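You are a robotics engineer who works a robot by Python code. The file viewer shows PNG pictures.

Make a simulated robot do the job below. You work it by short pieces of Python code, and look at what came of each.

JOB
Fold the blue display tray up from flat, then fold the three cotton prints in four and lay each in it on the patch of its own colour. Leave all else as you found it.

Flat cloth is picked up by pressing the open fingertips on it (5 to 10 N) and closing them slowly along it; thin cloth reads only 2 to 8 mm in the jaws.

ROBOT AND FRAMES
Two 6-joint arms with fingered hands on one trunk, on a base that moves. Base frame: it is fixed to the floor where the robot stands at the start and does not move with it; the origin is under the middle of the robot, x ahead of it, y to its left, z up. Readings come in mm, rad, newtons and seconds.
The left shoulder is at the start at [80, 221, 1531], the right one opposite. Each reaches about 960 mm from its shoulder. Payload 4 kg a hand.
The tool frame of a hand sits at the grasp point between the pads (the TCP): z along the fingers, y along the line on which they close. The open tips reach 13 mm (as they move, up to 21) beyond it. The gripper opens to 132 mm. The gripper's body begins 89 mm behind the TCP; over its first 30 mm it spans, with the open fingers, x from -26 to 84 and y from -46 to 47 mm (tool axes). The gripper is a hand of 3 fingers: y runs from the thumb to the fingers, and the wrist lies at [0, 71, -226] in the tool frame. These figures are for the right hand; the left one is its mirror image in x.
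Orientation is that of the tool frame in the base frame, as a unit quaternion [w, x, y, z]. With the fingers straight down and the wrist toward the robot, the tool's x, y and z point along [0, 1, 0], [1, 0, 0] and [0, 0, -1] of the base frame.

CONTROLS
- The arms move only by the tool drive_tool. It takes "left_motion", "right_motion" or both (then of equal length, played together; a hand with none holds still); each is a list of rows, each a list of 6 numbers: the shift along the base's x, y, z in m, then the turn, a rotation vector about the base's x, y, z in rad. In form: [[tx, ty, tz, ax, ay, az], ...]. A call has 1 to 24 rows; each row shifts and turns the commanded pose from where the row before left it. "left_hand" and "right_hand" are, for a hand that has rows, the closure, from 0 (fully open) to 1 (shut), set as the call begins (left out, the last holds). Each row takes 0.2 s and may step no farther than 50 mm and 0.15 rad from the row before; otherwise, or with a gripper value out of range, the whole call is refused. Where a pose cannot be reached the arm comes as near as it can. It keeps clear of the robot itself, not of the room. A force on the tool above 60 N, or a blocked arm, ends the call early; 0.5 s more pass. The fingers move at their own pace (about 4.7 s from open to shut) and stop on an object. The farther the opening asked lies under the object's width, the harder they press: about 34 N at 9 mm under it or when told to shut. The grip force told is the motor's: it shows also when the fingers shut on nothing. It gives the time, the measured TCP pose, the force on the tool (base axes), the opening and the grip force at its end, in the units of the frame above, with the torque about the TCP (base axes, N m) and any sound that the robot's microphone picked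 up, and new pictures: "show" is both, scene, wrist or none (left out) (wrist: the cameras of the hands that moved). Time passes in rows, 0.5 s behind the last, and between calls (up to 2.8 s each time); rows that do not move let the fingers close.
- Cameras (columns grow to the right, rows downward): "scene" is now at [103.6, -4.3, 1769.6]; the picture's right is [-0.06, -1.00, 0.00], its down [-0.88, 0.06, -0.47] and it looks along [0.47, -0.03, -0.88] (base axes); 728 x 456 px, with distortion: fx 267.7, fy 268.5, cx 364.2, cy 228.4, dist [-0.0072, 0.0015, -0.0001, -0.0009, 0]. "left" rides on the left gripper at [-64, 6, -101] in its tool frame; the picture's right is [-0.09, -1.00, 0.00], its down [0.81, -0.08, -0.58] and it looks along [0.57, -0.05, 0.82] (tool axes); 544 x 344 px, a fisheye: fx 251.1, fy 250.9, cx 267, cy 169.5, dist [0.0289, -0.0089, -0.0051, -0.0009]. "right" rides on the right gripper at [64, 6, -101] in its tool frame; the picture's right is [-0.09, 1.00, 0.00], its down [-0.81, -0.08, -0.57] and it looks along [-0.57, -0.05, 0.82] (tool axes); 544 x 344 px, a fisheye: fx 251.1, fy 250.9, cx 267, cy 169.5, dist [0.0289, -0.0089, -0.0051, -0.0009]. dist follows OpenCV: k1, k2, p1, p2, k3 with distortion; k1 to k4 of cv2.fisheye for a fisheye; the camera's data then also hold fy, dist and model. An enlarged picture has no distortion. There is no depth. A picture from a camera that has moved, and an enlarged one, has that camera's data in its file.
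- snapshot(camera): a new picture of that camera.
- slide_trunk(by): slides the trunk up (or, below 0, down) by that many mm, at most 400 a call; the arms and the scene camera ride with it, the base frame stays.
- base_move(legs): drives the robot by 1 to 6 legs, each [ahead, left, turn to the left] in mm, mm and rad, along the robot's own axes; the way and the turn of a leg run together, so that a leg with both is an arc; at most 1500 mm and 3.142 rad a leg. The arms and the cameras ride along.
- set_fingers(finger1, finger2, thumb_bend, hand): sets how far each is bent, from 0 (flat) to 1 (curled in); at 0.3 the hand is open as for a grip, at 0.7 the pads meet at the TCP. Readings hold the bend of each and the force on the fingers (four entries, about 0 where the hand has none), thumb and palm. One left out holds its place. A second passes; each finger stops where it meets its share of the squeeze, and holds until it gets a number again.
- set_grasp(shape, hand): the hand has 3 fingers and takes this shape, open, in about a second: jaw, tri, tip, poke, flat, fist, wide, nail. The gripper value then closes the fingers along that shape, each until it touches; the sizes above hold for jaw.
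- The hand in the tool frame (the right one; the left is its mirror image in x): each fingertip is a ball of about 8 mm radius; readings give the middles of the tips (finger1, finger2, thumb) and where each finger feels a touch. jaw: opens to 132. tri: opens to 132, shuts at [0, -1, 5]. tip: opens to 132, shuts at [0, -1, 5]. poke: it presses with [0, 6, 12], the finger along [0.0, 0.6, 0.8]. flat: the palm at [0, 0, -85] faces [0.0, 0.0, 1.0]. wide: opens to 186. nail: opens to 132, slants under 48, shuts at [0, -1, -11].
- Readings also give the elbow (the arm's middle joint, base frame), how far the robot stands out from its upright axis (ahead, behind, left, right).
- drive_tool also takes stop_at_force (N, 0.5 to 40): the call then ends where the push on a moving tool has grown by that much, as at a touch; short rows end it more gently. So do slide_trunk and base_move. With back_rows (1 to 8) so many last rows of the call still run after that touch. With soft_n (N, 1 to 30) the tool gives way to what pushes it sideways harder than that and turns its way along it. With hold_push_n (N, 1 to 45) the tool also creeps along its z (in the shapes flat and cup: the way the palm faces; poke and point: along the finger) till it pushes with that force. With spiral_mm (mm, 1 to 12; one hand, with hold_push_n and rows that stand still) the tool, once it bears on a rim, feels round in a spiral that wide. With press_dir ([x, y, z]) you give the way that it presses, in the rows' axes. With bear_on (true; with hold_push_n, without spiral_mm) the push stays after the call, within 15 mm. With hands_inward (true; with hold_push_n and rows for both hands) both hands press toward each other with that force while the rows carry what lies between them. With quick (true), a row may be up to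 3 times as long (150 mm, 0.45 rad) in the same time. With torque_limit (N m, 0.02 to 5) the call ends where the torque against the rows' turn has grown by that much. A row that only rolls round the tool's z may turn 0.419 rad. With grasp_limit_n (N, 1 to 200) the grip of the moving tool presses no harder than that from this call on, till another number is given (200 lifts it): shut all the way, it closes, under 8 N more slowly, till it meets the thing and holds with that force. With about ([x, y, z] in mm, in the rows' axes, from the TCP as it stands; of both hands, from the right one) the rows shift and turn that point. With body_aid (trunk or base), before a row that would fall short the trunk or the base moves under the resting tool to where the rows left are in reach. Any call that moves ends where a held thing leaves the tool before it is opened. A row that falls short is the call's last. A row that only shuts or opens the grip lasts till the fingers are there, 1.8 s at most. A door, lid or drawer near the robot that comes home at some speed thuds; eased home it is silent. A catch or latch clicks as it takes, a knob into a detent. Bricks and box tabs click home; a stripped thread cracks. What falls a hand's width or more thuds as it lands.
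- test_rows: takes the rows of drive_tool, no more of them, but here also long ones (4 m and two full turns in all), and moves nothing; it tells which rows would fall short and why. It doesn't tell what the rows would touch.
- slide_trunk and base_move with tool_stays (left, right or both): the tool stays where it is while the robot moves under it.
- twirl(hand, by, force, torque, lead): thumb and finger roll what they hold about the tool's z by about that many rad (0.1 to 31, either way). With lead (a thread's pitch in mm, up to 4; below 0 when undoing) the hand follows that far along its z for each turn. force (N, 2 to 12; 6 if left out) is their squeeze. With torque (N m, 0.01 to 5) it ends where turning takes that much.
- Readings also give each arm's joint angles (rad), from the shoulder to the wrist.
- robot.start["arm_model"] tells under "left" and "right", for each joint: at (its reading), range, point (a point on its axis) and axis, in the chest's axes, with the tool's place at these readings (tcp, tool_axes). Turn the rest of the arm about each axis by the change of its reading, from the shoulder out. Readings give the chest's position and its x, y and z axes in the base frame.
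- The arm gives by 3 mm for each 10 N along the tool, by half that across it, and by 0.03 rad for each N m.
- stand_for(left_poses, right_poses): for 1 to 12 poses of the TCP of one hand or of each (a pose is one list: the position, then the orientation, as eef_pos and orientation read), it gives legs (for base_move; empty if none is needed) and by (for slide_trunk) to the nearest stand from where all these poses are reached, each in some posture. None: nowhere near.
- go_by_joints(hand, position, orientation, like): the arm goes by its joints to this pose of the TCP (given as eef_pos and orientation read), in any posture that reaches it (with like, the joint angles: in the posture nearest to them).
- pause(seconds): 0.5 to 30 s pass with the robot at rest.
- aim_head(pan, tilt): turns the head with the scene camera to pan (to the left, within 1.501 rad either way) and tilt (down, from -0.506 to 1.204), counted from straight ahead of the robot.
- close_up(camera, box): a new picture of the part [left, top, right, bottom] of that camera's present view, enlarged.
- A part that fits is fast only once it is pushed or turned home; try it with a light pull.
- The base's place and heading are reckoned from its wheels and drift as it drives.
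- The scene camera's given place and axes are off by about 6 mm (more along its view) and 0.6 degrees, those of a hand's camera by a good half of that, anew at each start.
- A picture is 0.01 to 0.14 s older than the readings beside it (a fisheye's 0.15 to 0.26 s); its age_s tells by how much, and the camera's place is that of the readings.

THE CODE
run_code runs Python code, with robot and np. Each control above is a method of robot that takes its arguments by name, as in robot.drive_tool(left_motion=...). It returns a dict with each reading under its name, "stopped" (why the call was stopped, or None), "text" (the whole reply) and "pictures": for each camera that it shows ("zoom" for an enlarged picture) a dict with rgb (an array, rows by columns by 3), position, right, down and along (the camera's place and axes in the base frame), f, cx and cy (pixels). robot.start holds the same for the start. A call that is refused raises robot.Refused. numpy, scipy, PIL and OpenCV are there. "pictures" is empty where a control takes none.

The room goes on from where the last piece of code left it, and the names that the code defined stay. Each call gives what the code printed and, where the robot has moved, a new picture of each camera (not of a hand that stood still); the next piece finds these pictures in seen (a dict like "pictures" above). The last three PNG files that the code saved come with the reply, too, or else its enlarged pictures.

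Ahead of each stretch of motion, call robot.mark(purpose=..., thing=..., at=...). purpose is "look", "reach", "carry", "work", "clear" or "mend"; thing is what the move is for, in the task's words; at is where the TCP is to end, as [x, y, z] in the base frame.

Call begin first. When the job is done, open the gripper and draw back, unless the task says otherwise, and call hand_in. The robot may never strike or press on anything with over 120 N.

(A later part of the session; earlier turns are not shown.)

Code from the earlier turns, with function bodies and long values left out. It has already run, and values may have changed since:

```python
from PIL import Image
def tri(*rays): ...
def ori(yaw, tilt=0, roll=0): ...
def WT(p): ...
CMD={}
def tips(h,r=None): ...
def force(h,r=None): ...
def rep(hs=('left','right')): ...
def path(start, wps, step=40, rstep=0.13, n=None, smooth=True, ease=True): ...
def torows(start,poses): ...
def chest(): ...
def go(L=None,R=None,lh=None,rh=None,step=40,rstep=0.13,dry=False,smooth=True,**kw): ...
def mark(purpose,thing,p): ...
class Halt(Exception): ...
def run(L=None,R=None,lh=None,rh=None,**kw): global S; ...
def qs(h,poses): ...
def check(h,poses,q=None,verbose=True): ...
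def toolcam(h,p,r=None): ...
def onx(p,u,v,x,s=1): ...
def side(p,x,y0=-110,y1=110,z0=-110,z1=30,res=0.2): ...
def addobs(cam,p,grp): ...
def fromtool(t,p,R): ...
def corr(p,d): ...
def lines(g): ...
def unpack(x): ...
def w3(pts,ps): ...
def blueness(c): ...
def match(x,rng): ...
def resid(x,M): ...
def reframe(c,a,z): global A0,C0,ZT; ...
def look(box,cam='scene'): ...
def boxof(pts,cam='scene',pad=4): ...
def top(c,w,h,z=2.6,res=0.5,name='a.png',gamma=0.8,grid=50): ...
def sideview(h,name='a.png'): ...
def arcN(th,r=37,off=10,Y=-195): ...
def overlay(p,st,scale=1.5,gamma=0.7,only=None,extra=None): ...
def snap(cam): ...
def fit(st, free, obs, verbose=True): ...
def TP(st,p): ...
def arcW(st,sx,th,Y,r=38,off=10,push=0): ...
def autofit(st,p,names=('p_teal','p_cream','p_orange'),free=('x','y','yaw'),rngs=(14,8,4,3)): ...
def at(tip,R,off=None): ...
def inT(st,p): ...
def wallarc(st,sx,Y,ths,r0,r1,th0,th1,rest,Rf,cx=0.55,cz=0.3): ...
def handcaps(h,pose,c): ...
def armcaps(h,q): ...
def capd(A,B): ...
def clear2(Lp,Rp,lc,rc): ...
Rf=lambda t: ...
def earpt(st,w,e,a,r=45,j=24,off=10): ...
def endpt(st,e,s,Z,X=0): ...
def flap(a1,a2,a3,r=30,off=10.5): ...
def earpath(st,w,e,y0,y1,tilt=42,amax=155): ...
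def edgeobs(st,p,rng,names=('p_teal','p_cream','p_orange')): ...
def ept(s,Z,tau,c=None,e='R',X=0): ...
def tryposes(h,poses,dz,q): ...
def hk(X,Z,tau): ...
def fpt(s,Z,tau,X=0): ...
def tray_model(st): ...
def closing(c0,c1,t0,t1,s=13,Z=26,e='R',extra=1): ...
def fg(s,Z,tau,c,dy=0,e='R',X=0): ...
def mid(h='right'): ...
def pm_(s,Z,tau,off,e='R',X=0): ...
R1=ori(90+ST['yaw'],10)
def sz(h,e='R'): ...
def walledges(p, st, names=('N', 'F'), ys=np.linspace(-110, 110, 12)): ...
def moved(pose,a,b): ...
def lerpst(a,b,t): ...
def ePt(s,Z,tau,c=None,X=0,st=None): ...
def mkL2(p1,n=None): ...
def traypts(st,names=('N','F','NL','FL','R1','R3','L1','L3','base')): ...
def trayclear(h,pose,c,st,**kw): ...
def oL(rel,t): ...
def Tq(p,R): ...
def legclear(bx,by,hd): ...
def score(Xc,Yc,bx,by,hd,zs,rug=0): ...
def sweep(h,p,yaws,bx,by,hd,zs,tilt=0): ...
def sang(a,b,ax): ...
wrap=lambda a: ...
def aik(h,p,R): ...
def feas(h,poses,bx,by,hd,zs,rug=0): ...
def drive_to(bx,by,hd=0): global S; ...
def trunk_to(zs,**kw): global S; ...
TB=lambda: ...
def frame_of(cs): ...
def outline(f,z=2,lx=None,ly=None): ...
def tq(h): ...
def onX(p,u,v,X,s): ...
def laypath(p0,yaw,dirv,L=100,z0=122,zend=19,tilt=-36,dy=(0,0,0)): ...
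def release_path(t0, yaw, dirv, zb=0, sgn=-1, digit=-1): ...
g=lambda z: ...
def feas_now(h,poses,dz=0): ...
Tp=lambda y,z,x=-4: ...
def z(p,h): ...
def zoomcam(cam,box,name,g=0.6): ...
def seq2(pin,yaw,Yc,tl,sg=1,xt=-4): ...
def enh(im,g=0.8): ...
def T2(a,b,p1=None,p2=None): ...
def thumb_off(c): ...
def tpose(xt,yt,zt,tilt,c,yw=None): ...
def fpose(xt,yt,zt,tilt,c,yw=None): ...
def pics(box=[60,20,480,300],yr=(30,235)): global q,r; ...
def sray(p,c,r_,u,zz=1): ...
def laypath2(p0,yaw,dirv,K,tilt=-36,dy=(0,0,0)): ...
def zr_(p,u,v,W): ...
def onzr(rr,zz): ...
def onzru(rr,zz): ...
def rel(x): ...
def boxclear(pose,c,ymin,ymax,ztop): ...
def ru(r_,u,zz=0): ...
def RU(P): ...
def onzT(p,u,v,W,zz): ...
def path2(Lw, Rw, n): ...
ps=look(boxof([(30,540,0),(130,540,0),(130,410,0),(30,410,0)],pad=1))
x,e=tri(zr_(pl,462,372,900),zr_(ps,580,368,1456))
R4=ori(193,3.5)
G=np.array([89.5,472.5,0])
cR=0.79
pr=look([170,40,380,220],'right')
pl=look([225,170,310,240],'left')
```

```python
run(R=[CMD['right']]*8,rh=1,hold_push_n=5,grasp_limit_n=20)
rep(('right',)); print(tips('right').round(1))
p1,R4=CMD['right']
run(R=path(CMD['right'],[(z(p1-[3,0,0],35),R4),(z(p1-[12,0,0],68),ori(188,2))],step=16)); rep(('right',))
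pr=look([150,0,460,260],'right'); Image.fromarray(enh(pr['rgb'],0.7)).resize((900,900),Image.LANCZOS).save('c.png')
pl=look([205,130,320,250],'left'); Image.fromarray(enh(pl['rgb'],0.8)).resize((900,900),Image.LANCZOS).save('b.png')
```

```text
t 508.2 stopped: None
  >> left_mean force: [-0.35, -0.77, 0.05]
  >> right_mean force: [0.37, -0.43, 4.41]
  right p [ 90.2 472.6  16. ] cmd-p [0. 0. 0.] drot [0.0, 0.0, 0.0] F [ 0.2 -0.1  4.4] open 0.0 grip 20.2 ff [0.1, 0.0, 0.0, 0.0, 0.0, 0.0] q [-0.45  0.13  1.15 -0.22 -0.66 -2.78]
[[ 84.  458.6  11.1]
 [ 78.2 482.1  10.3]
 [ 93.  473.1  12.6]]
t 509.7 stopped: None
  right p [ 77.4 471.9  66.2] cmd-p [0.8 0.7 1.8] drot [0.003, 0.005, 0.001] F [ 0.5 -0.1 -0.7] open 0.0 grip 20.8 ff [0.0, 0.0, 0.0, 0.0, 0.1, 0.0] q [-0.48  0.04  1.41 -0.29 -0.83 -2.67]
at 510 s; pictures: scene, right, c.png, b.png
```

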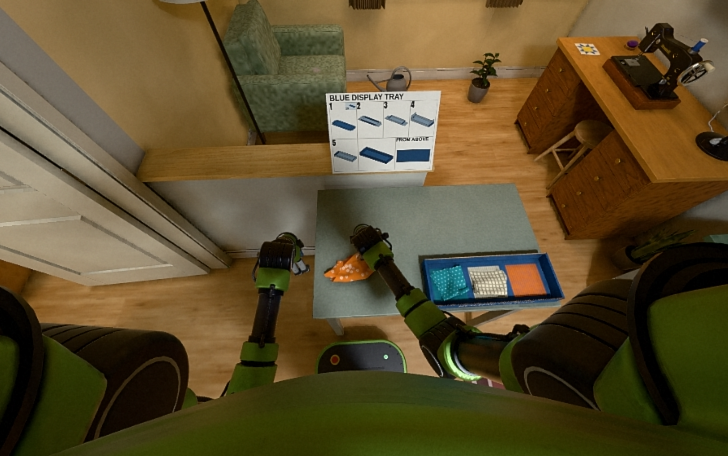

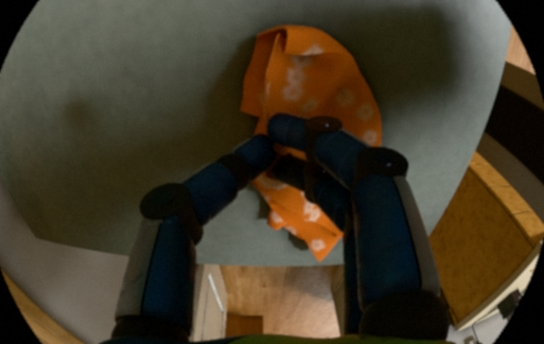

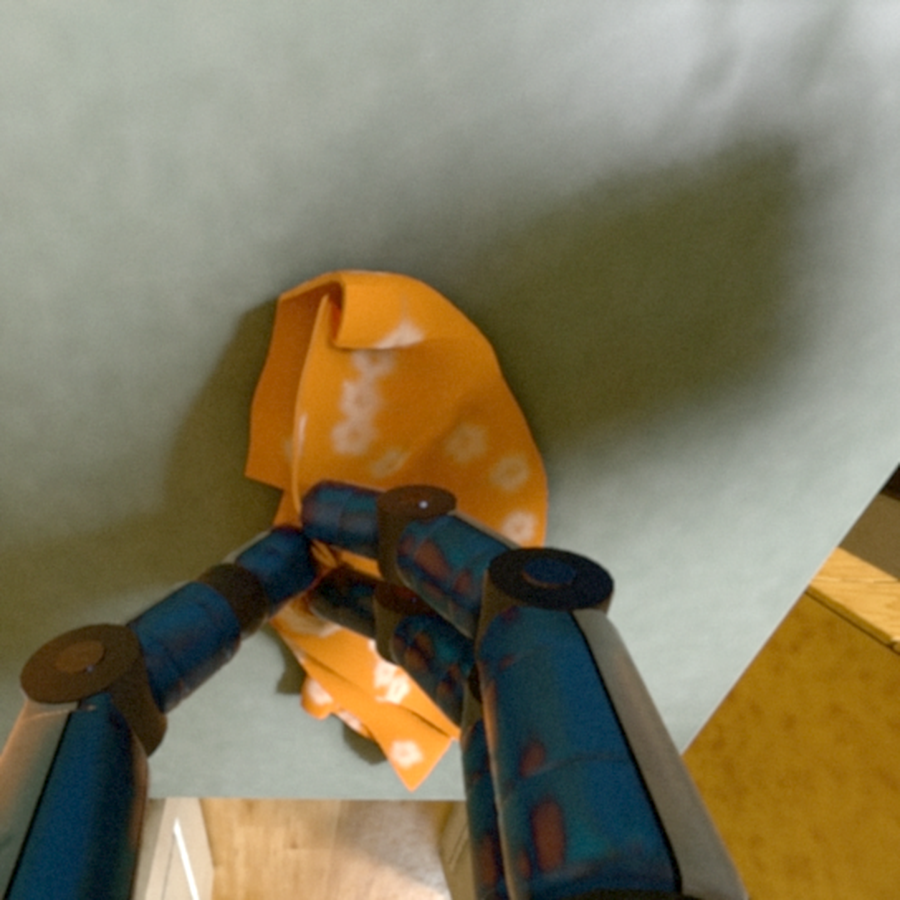

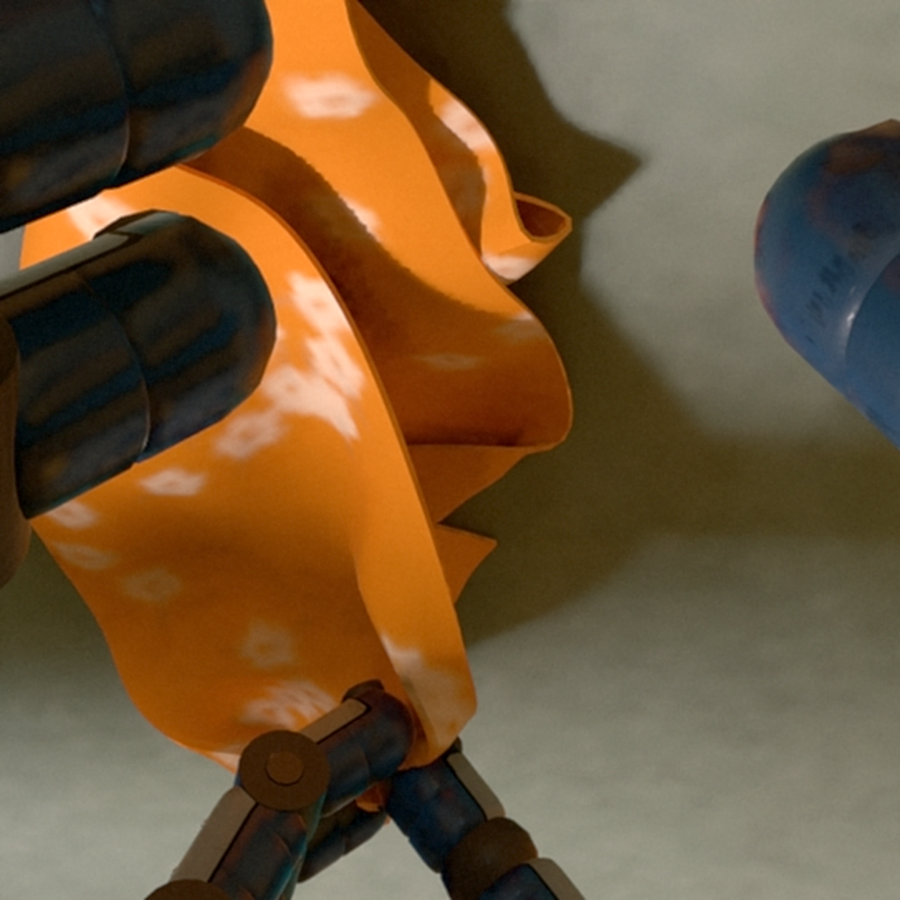

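```python
x,e=tri(zr_(pr,247,473,900),zr_(pl,497,542,900)); print('T1c',WT(x).round(1),e)
Rp=path(CMD['right'],[((45,455,95),ori(182,0,-10)),((5,425,105),ori(172,0,-24)),((-25,398,100),ori(165,0,-35))],step=25)
print(feas_now('right',Rp).round(2)[[0,3,-1]],clear2([((75,472,14),ori(200,0,5))],Rp[-1:],0.8,1))
mark('mend','orange print',Rp[-1][0]); run(R=Rp); rep(('right',))
pr=look([120,0,460,260],'right'); Image.fromarray(enh(pr['rgb'],0.7)).resize((900,900),Image.LANCZOS).save('c.png')
pl=look([195,130,310,250],'left'); Image.fromarray(enh(pl['rgb'],0.8)).resize((900,900),Image.LANCZOS).save('b.png')
ps=top((40,500),300,260,z=2,res=0.3,name='a.png')
```

```text
T1c [ 94.4 474.5   1. ] [0.3, 0.3]
[[ -0.46   0.     1.47  -0.24  -0.84  -2.67 582.35]
 [ -0.29  -0.25   1.76   0.    -0.74  -2.64 517.08]
 [ -0.04  -0.43   1.79   0.47  -0.54  -2.91 507.12]] (46.9, 'wrist/body')
t 511.7 stopped: None
  right p [-25.7 397.4  97.9] cmd-p [0.7 0.6 2.1] drot [0.001, 0.001, 0.001] F [-0.5  0.6  0.5] open 0.0 grip 20.4 ff [0.0, 0.0, 0.0, 0.0, 0.1, 0.1] q [-0.04 -0.44  1.8   0.47 -0.53 -2.92]
at 512 s; pictures: scene, right, c.png, b.png, a.png
```

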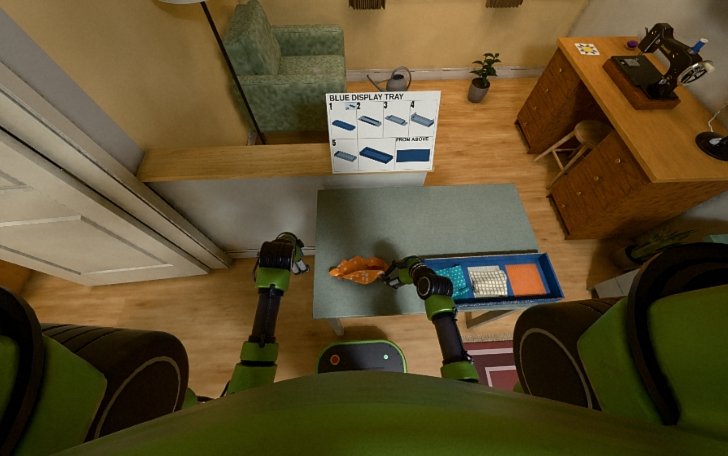

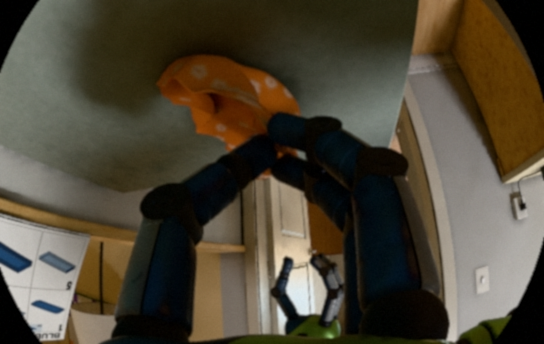

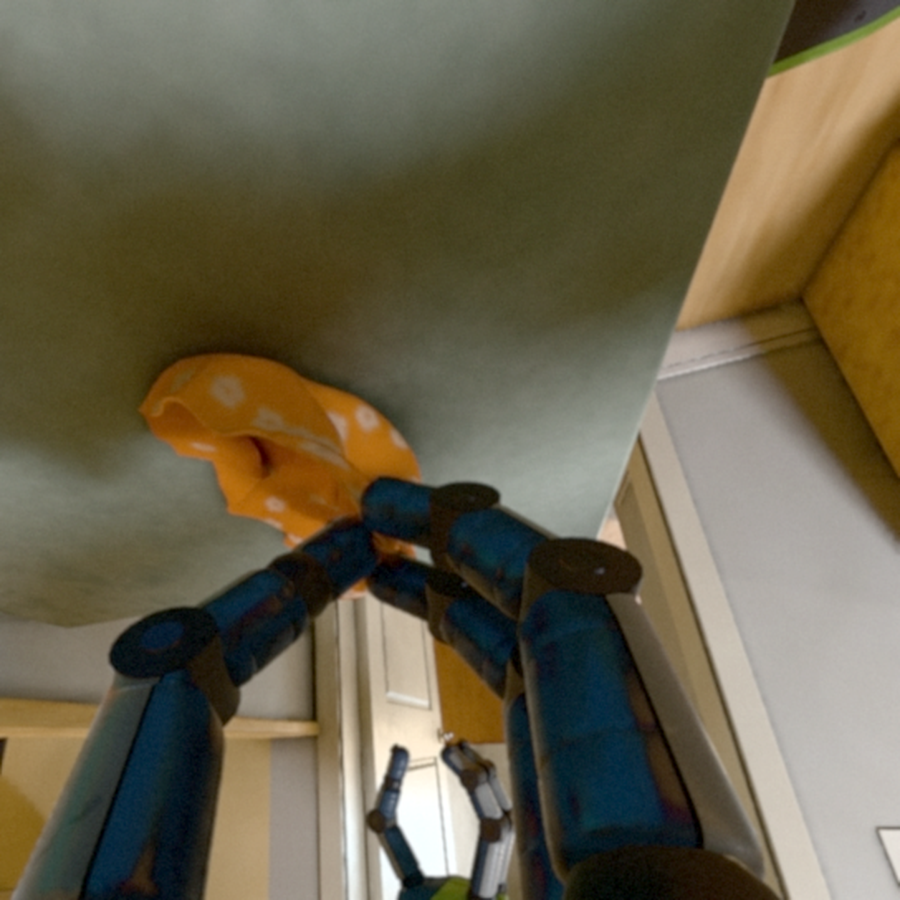

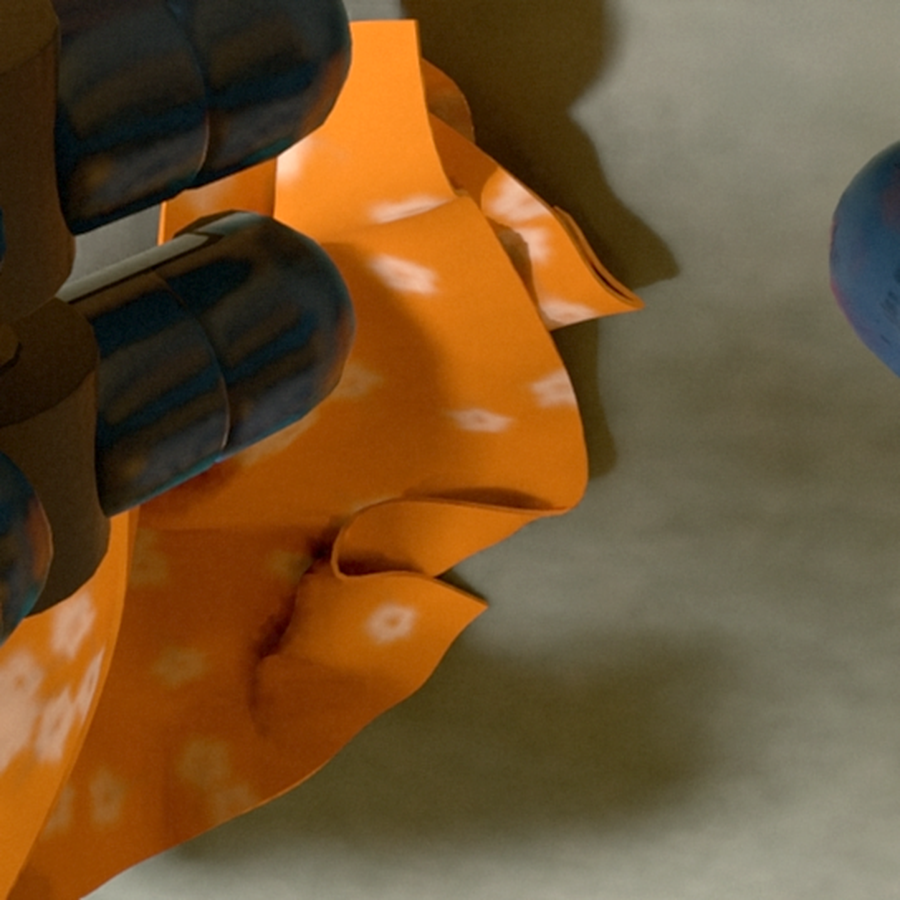

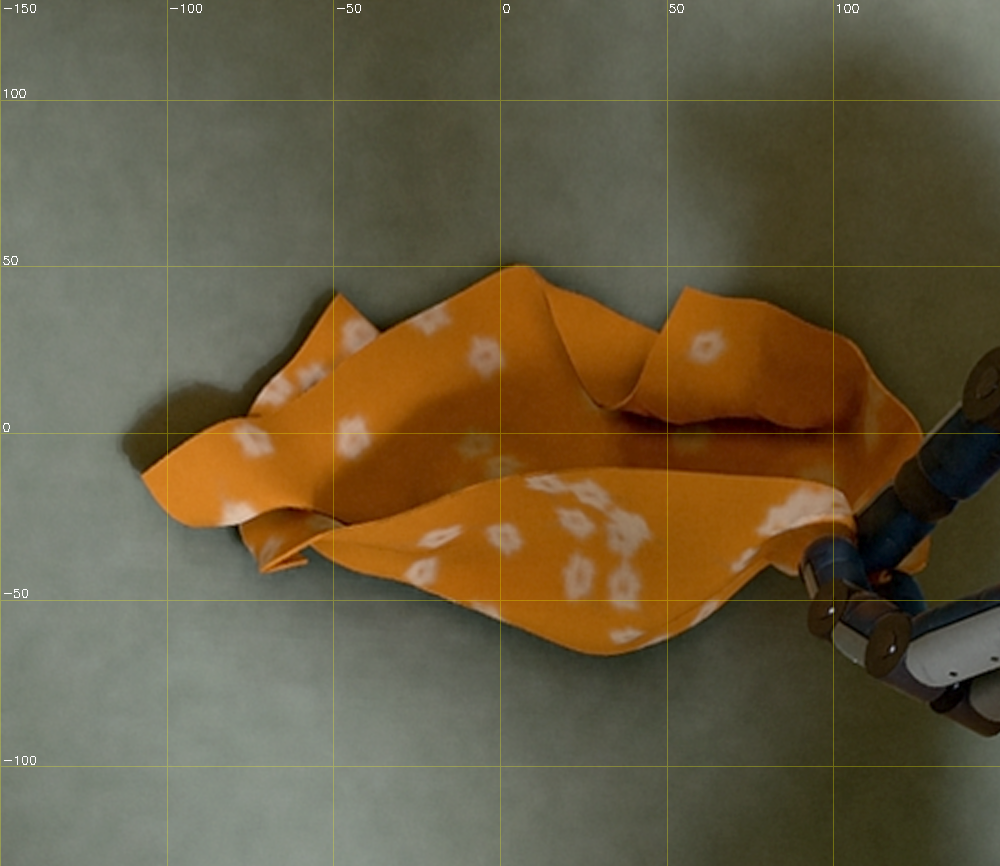

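```python
pl=look([225,178,290,240],'left'); Image.fromarray(enh(pl['rgb'],0.7)).resize((900,900),Image.LANCZOS).save('b.png')
ps=look(boxof([(20,500,0),(100,500,0),(100,380,0),(20,380,0)],pad=1)); Image.fromarray(enh(ps['rgb'],0.7)).resize((1456,906),Image.LANCZOS).save('a.png')
pr=look([145,45,270,170],'right'); Image.fromarray(enh(pr['rgb'],0.6)).resize((900,900),Image.LANCZOS).save('c.png')
```

```text
at 512 s; pictures: b.png, a.png, c.png
```

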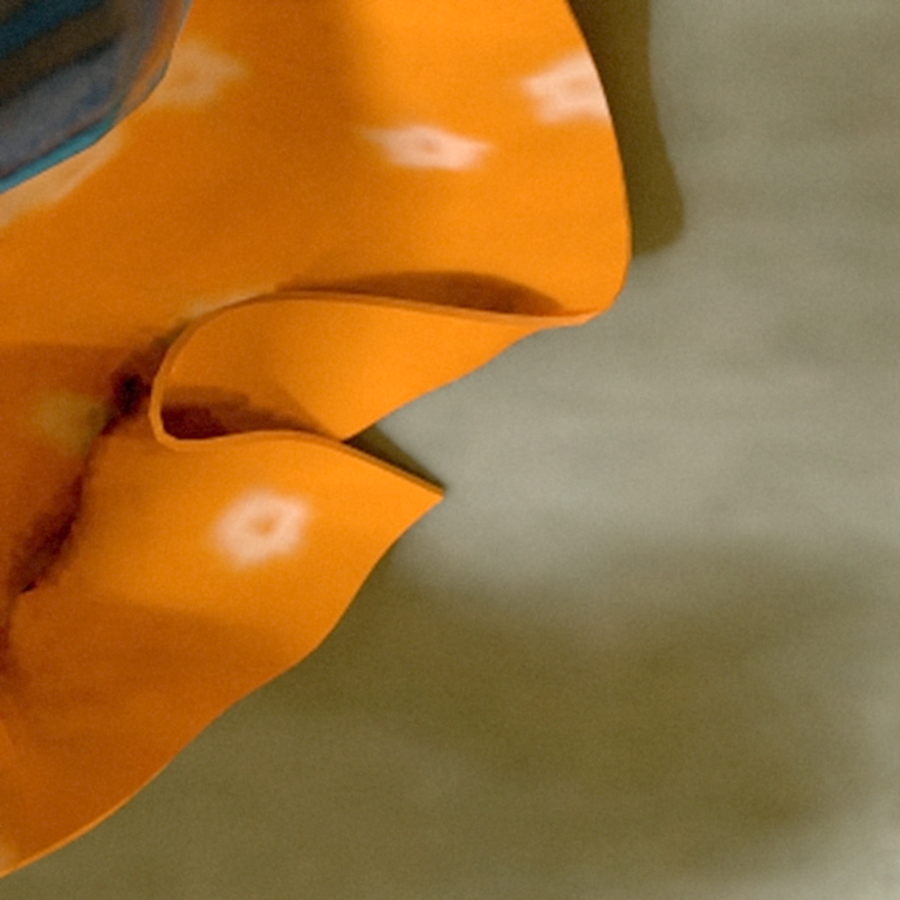

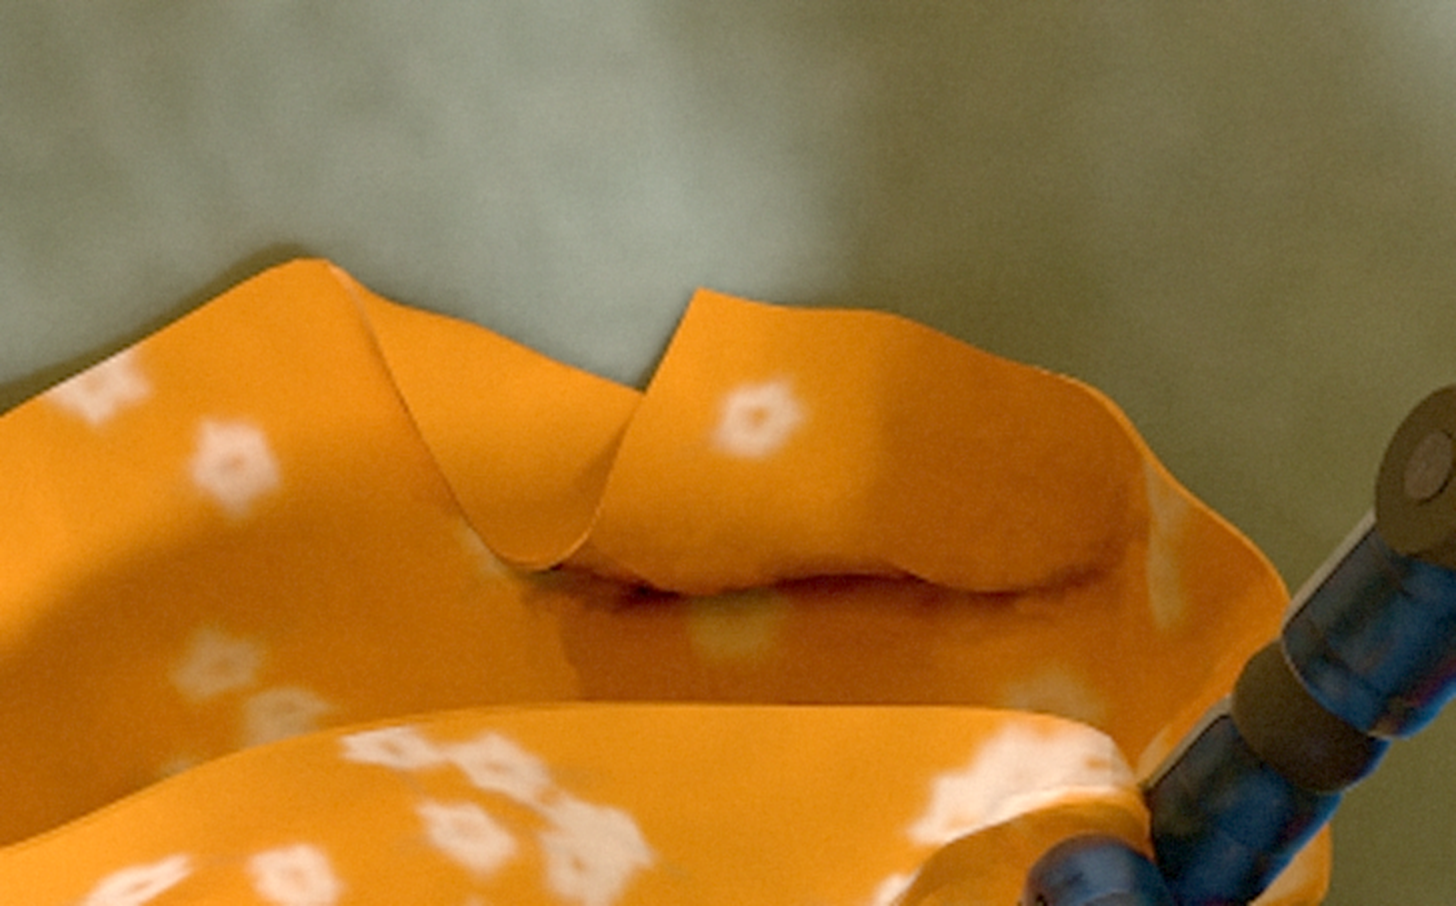

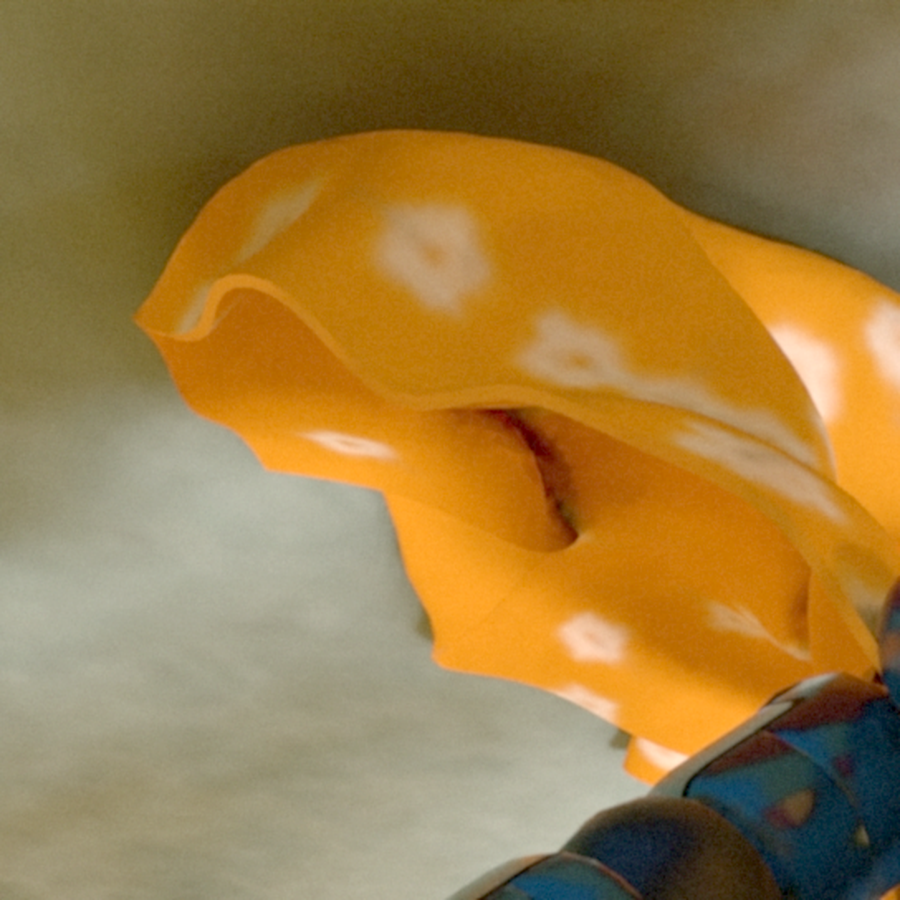

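```python
for k,(a,b,c) in {'T1c':((443,495),(698,289),(266,469)),'fl':((264,526),(757,416),(350,443)),'loop':((152,410),(540,568),(575,540)),'fold':((605,305),(320,260),(436,660)),'edge':((315,650),(890,312),(195,412))}.items():
    x,e=tri(zr_(pl,*a,900),zr_(ps,*b,1456),zr_(pr,*c,900)); print(k,WT(x).round(1),e)
```

```text
T1c [ 84.3 445.3   1.5] [0.9, 0.9, 1.0]
fl [ 64.3 439.1   7.1] [0.8, 0.8, 0.9]
loop [ 43.5 466.1  14. ] [1.0, 1.1, 0.5]
fold [ 87.  493.2   9.4] [0.9, 0.8, 0.8]
edge [ 76.1 422.   10.4] [0.8, 1.0, 0.9]
at 512 s; pictures: none, as the robot has not moved
```

```python
cL=0.75
dq=np.array([np.cos(np.radians(20)),np.sin(np.radians(20)),0])
t0=np.array([74.,441,0])
def Lth(t,zz,tilt,roll,yaw=200): return at(z(t,zz),ori(yaw,tilt,roll),thumb_off(cL))
app=path(CMD['left'],[((70,540,110),ori(198,8,12)),Lth(t0,45,16,12),Lth(t0,15,16,12)],step=38)
drag=[Lth(t0+dq*d,9.5,16-10*d/55,12-10*d/55) for d in np.linspace(0,55,9)[1:]]
fin=Lth(t0+dq*55,9.5,0,0)
print(clear2(app,[CMD['right']],cL,1),clear2(drag,[CMD['right']],cL,1),clear2([fin],[CMD['right']],cL,1))
print(feas_now('left',[app[-1],drag[-1],fin]).round(2))
```

```text
(23.2, 'f0/t2') (33.6, 'f0/t2') (31.6, 'wrist/body')
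[[ -0.6    0.22   1.05  -0.29  -0.89  -2.01 658.55]
 [ -0.63   0.4    0.76  -0.62  -0.88  -1.82 694.  ]
 [ -0.68   0.39   0.74  -0.78  -0.9   -1.68 696.02]]
at 512 s; pictures: none, as the robot has not moved
```

```python
mark('mend','orange print',app[-1][0])
run(L=app,lh=cL)
run(L=[Lth(t0,11,16,12),Lth(t0,4,16,12)],stop_at_force=3.5)
tp=tips('left'); print(tp.round(1),force('left'))
zt=tp[2][2]
drag=[Lth(t0+dq*d,zt-0.7,16-6*d/50,12-10*d/50) for d in np.linspace(0,50,9)]
run(L=drag,hold_push_n=4); print(tips('left').round(1)); rep()
pl=look([160,0,420,240],'left'); Image.fromarray(enh(pl['rgb'],0.7)).resize((900,900),Image.LANCZOS).save('b.png')
pr=look([120,35,270,185],'right'); Image.fromarray(enh(pr['rgb'],0.6)).resize((900,900),Image.LANCZOS).save('c.png')
```

```text
STOPPED stopped in row 2 (left hand): the force on the tool changed by as much as was asked; the commanded pose now lies on the row's line, as far along as the tool got
[[ 22.9 438.2  21.2]
 [ 31.6 416.1  25.8]
 [ 72.5 440.4  11. ]] [-0.14 -1.23  1.6 ]
[[ 68.3 451.3  17.2]
 [ 75.5 428.1  15.8]
 [116.5 455.3  10.1]]
t 517.9 stopped: None
  left p [ 96.  448.3  18.2] cmd-p [0. 0. 0.] drot [0.0, 0.0, 0.0] F [-7.1 -3.1  8.9] open 31.7 grip 0.0 ff [0.0, 0.0, 0.0, 0.0, 6.5, 0.1] q [-0.62  0.39  0.8  -0.52 -0.91 -1.91]
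  right p [-24.8 397.   98.1] cmd-p [-0.2  1.   1.9] drot [0.001, 0.004, -0.001] F [ 3.5  1.4 -2.2] open 0.0 grip 19.8 ff [0.0, 0.0, 0.0, 0.0, 0.0, 0.1] q [-0.04 -0.44  1.8   0.47 -0.53 -2.92]
at 518 s; pictures: scene, left, b.png, c.png
```

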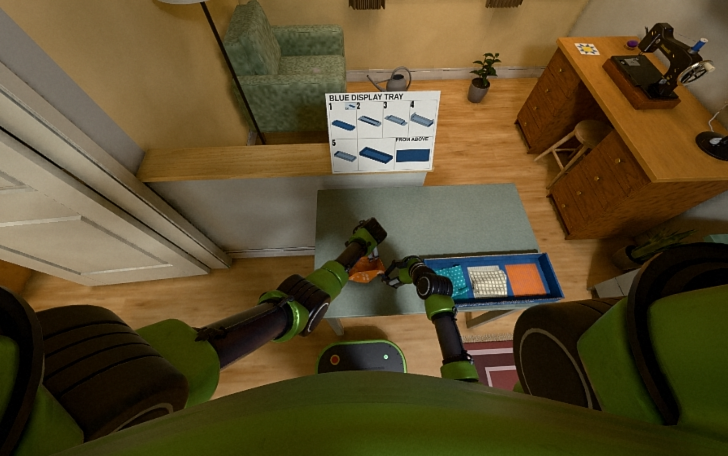

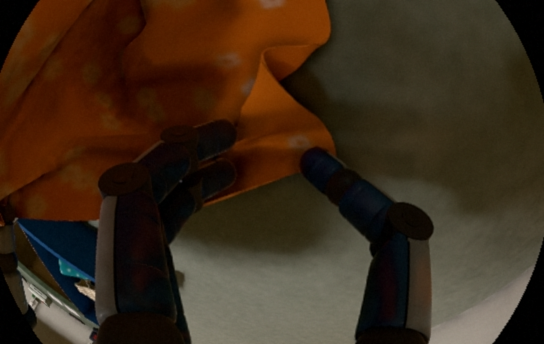

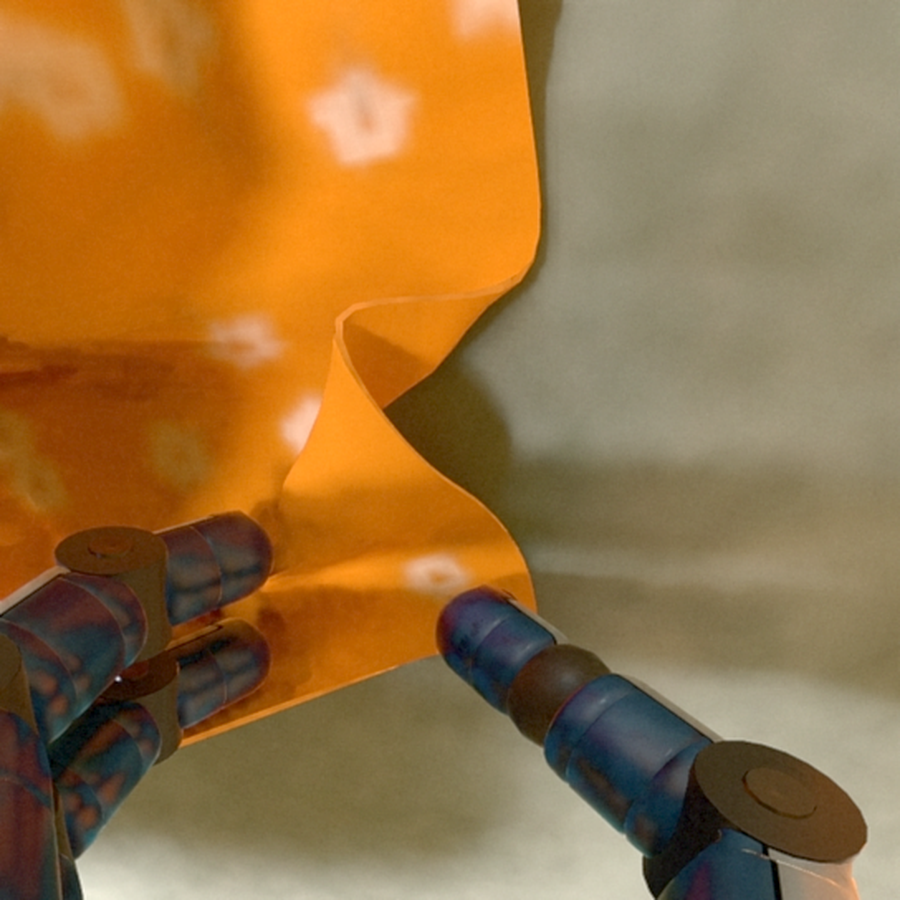

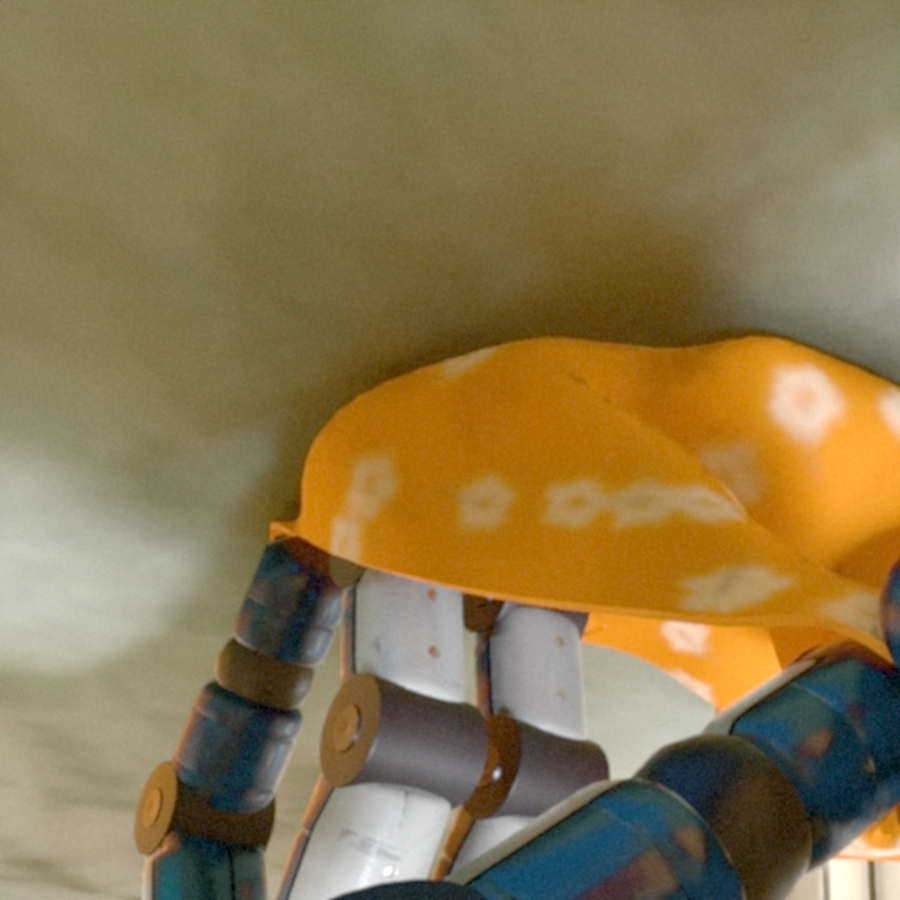

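```python
tp=tips('left')[2]
Lq=[Lth(tp,9.6,t,2) for t in (8,5.5,3,1.5)]
Rq=path(CMD['right'],[((-8,392,78),ori(165,0,-38))],n=4)
print(clear2(Lq,Rq,cL,1),feas_now('left',Lq).round(2)[-1],feas_now('right',Rq).round(2)[-1])
run(L=Lq,R=Rq); print(tips('left').round(1),force('left'),force('right'))
run(L=[CMD['left']]*2,hold_push_n=8); print(tips('left').round(1),force('left'))
run(L=[CMD['left']]*9,lh=1,hold_push_n=8,grasp_limit_n=20); rep(); print(tips('left').round(1))
p1,R1=CMD['left']
run(L=path(CMD['left'],[(z(p1,35),R1),((88,465,70),ori(196,0,6))],step=16)); rep()
pl=look([160,0,420,240],'left'); Image.fromarray(enh(pl['rgb'],0.7)).resize((900,900),Image.LANCZOS).save('b.png')
pr=look([100,35,330,235],'right'); Image.fromarray(enh(pr['rgb'],0.6)).resize((900,900),Image.LANCZOS).save('c.png')
```

```text
(41.8, 'f0/t2') [ -0.68   0.35   0.81  -0.72  -0.9   -1.71 688.54] [  0.03  -0.37   1.66   0.68  -0.52  -3.13 539.92]
right n 4 err [10.8   0.12] margin [1.84 0.73 0.79 2.19 1.47 0.  ] min|q5| 0.52 end [ 0.03 -0.37  1.67  0.68 -0.52 -3.  ]
Traceback (most recent call last):
  File "code280", line 5, in <module>
    run(L=Lq,R=Rq); print(tips('left').round(1),force('left'),force('right'))
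    ~~~^^^^^^^^^^^
  File "code13", line 18, in run
    if x and not check(h,x,verbose=False): raise Halt('model says out of reach: '+h)
                                           ^^^^^^^^^^^^^^^^^^^^^^^^^^^^^^^^^^^^^^^^^
Halt: model says out of reach: right
at 518 s; pictures: none, as the robot has not moved
```

```python
Rq=path(CMD['right'],[((-10,394,80),ori(157,0,-34))],n=4)
print(clear2(Lq,Rq,cL,1),feas_now('right',Rq).round(2)[-1])
run(L=Lq,R=Rq); print(tips('left').round(1),force('left'),force('right'))
run(L=[CMD['left']]*2,hold_push_n=8); print(tips('left').round(1),force('left'))
run(L=[CMD['left']]*9,lh=1,hold_push_n=8,grasp_limit_n=20); rep(); print(tips('left').round(1))
p1,R1=CMD['left']
run(L=path(CMD['left'],[(z(p1,35),R1),((88,465,70),ori(196,0,6))],step=16)); rep()
pl=look([160,0,420,240],'left'); Image.fromarray(enh(pl['rgb'],0.7)).resize((900,900),Image.LANCZOS).save('b.png')
pr=look([100,35,330,235],'right'); Image.fromarray(enh(pr['rgb'],0.6)).resize((900,900),Image.LANCZOS).save('c.png')
```

```text
(40.1, 'wrist/body') [ -0.11  -0.41   1.72   0.14  -0.44  -2.51 525.19]
[[ 73.9 454.1   8.9]
 [ 81.  430.6  10. ]
 [111.7 454.6   9.9]] [-0.42 -0.27  5.3 ] [-0.81  0.41  0.2 ]
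[[ 74.2 454.1   9.2]
 [ 80.9 431.    9.9]
 [111.5 455.   10.3]] [-0.77  1.36 10.3 ]
t 523.1 stopped: None
  >> left_mean force: [-2.03, -0.8, 6.62]
  >> right_mean force: [-0.69, 0.51, 0.06]
  left p [ 94.9 448.   11.2] cmd-p [0. 0. 0.] drot [0.0, 0.0, 0.0] F [-2.   0.3  8.8] open 13.7 grip 19.7 ff [0.0, 0.0, 0.0, 0.0, 0.1, 0.0] q [-0.68  0.35  0.81 -0.72 -0.9  -1.71]
  right p [-11.3 393.4  78.1] cmd-p [1.3 0.6 1.9] drot [-0.0, -0.001, -0.002] F [-0.3  0.8 -0.1] open 0.0 grip 20.1 ff [0.0, 0.0, 0.0, 0.0, 0.1, 0.0] q [-0.11 -0.42  1.73  0.14 -0.43 -2.52]
[[ 83.2 455.9   9.2]
 [ 90.3 433.5   8.8]
 [101.4 450.6  10.7]]
t 524.7 stopped: None
  left p [ 87.3 465.4  67.4] cmd-p [ 0.7 -0.4  2.6] drot [-0.006, 0.001, -0.004] F [-0.2 -0.8 -0.2] open 9.1 grip 19.6 ff [0.0, 0.0, 0.0, 0.0, 0.0, 0.0] q [-0.65  0.15  1.26 -0.61 -0.98 -1.94]
  right p [-11.1 393.4  78. ] cmd-p [1.1 0.6 2. ] drot [-0.0, -0.001, -0.002] F [-0.7  0.5  0.4] open 0.0 grip 20.0 ff [0.1, 0.0, 0.0, 0.1, 0.0, 0.0] q [-0.11 -0.42  1.73  0.14 -0.43 -2.52]
at 525 s; pictures: scene, right, left, b.png, c.png
```

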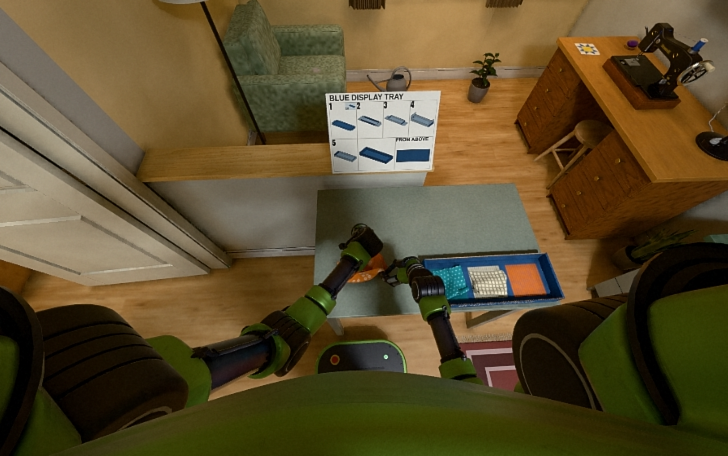

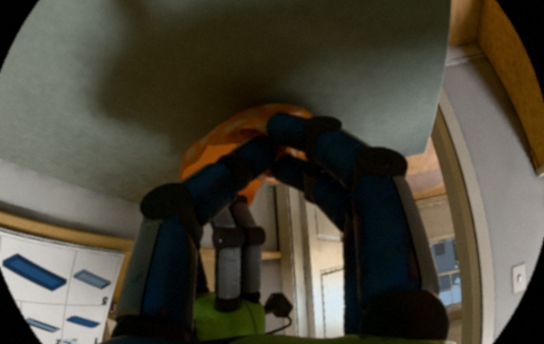

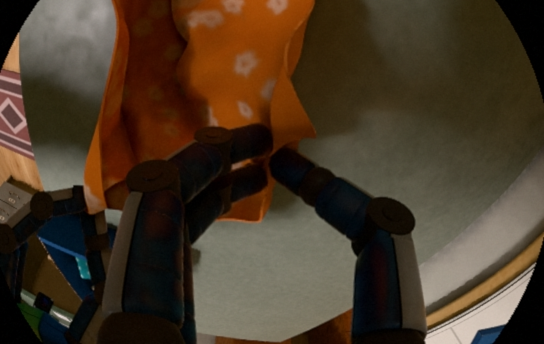

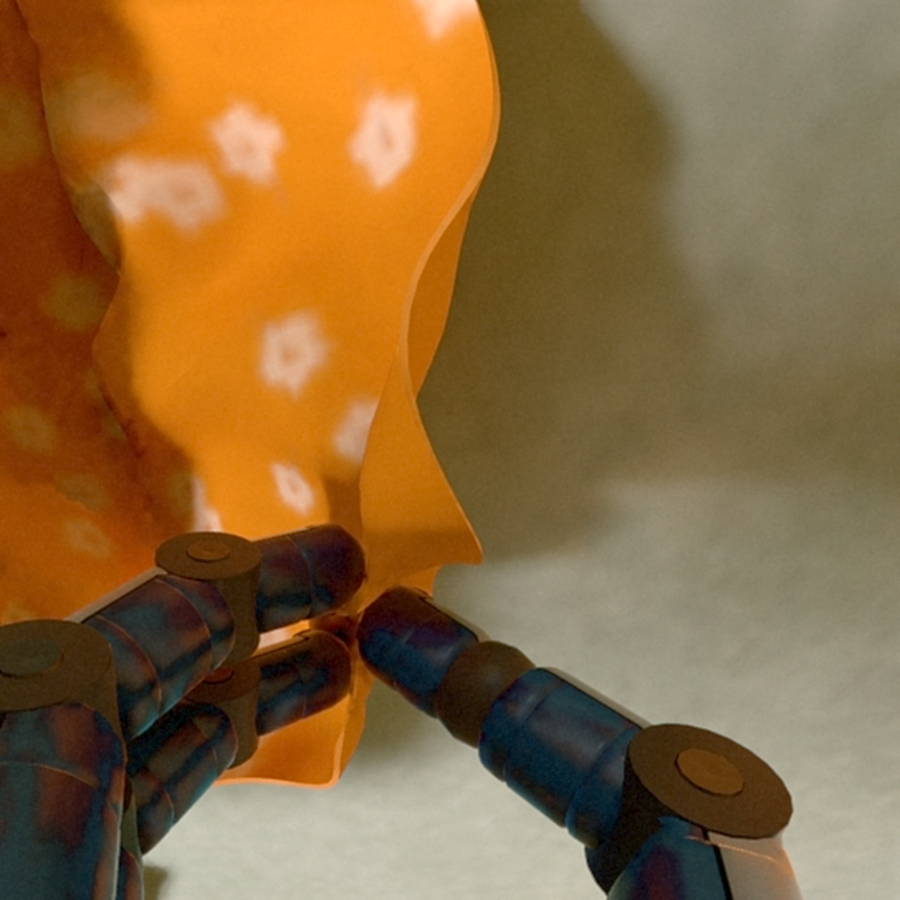

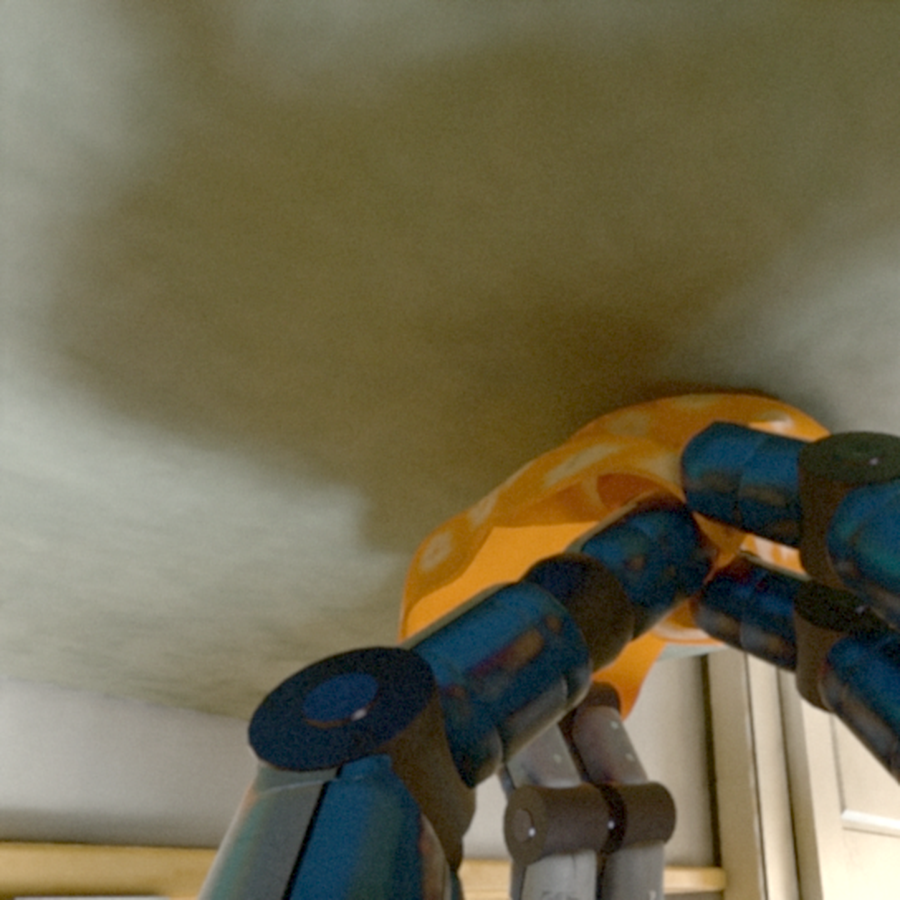

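```python
Lw=[((92,500,130),ori(198,0,7)),((105,550,210),ori(200,0,6)),((120,580,290),ori(200,0,5))]
Rw=[((15,395,135),ori(165,0,-24)),((70,410,212),ori(175,0,-12)),((120,428,290),ori(181,0,-4))]
Lp,Rp=path2(Lw,Rw,12)
print([round(float(np.linalg.norm(a[0]-b[0]))) for a,b in zip(Lp,Rp)],clear2(Lp,Rp,1,1))
print(feas_now('left',Lp).round(2)[[3,7,-1]]);print(feas_now('right',Rp).round(2)[[3,7,-1]])
```

```text
[123, 126, 130, 134, 137, 140, 143, 146, 149, 151, 152, 152] (19.1, 'wrist/wrist')
[[ -0.54   0.07   1.59  -0.49  -1.14  -2.15 556.85]
 [ -0.44   0.07   1.81  -0.43  -1.32  -2.33 503.84]
 [ -0.38   0.14   1.94  -0.39  -1.48  -2.47 470.05]]
[[ -0.18  -0.29   1.92   0.01  -0.85  -2.6  474.42]
 [ -0.27  -0.07   1.96  -0.09  -1.18  -2.73 462.09]
 [ -0.32   0.13   1.95  -0.15  -1.39  -2.83 465.41]]
at 525 s; pictures: none, as the robot has not moved
```

```python
Lw=[((92,500,130),ori(198,0,9)),((105,550,210),ori(198,0,10)),((120,580,290),ori(197,0,10))]
Rw=[((15,395,135),ori(165,0,-25)),((70,410,212),ori(175,0,-15)),((120,428,290),ori(181,0,-8))]
Lp,Rp=path2(Lw,Rw,13)
print(clear2(Lp,Rp,1,1),feas_now('right',Rp).round(2)[-1])
mark('mend','orange print',Lp[-1][0]); run(L=Lp,R=Rp); rep()
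pl=look([100,0,460,280],'left'); Image.fromarray(enh(pl['rgb'],0.7)).resize((900,900),Image.LANCZOS).save('b.png')
pr=look([100,0,460,280],'right'); Image.fromarray(enh(pr['rgb'],0.7)).resize((900,900),Image.LANCZOS).save('c.png')
ps=look(boxof([(90,640,20),(160,640,310),(160,370,310),(90,370,20)],pad=2)); Image.fromarray(enh(ps['rgb'],0.8)).resize((1456,906),Image.LANCZOS).save('a.png')
```

```text
(57.2, 'wrist/wrist') [ -0.29   0.11   1.96  -0.07  -1.37  -2.83 462.4 ]
t 527.8 stopped: None
  left p [119.9 579.9 286.9] cmd-p [0.1 0.1 3.1] drot [-0.002, 0.002, 0.0] F [-0.4 -5.6 -1.5] open 8.6 grip 20.2 ff [0.0, 0.1, 0.1, 0.1, 0.0, 0.0] q [-0.34  0.09  1.99 -0.28 -1.41 -2.49]
  right p [119.9 429.9 288.8] cmd-p [ 0.1 -1.9  1.2] drot [-0.001, 0.001, -0.004] F [-0.4  5.6  0.2] open 0.0 grip 20.3 ff [0.0, 0.0, 0.0, 0.0, 0.1, 0.0] q [-0.29  0.1   1.98 -0.07 -1.37 -2.83]
at 529 s; pictures: scene, right, left, b.png, c.png, a.png
```

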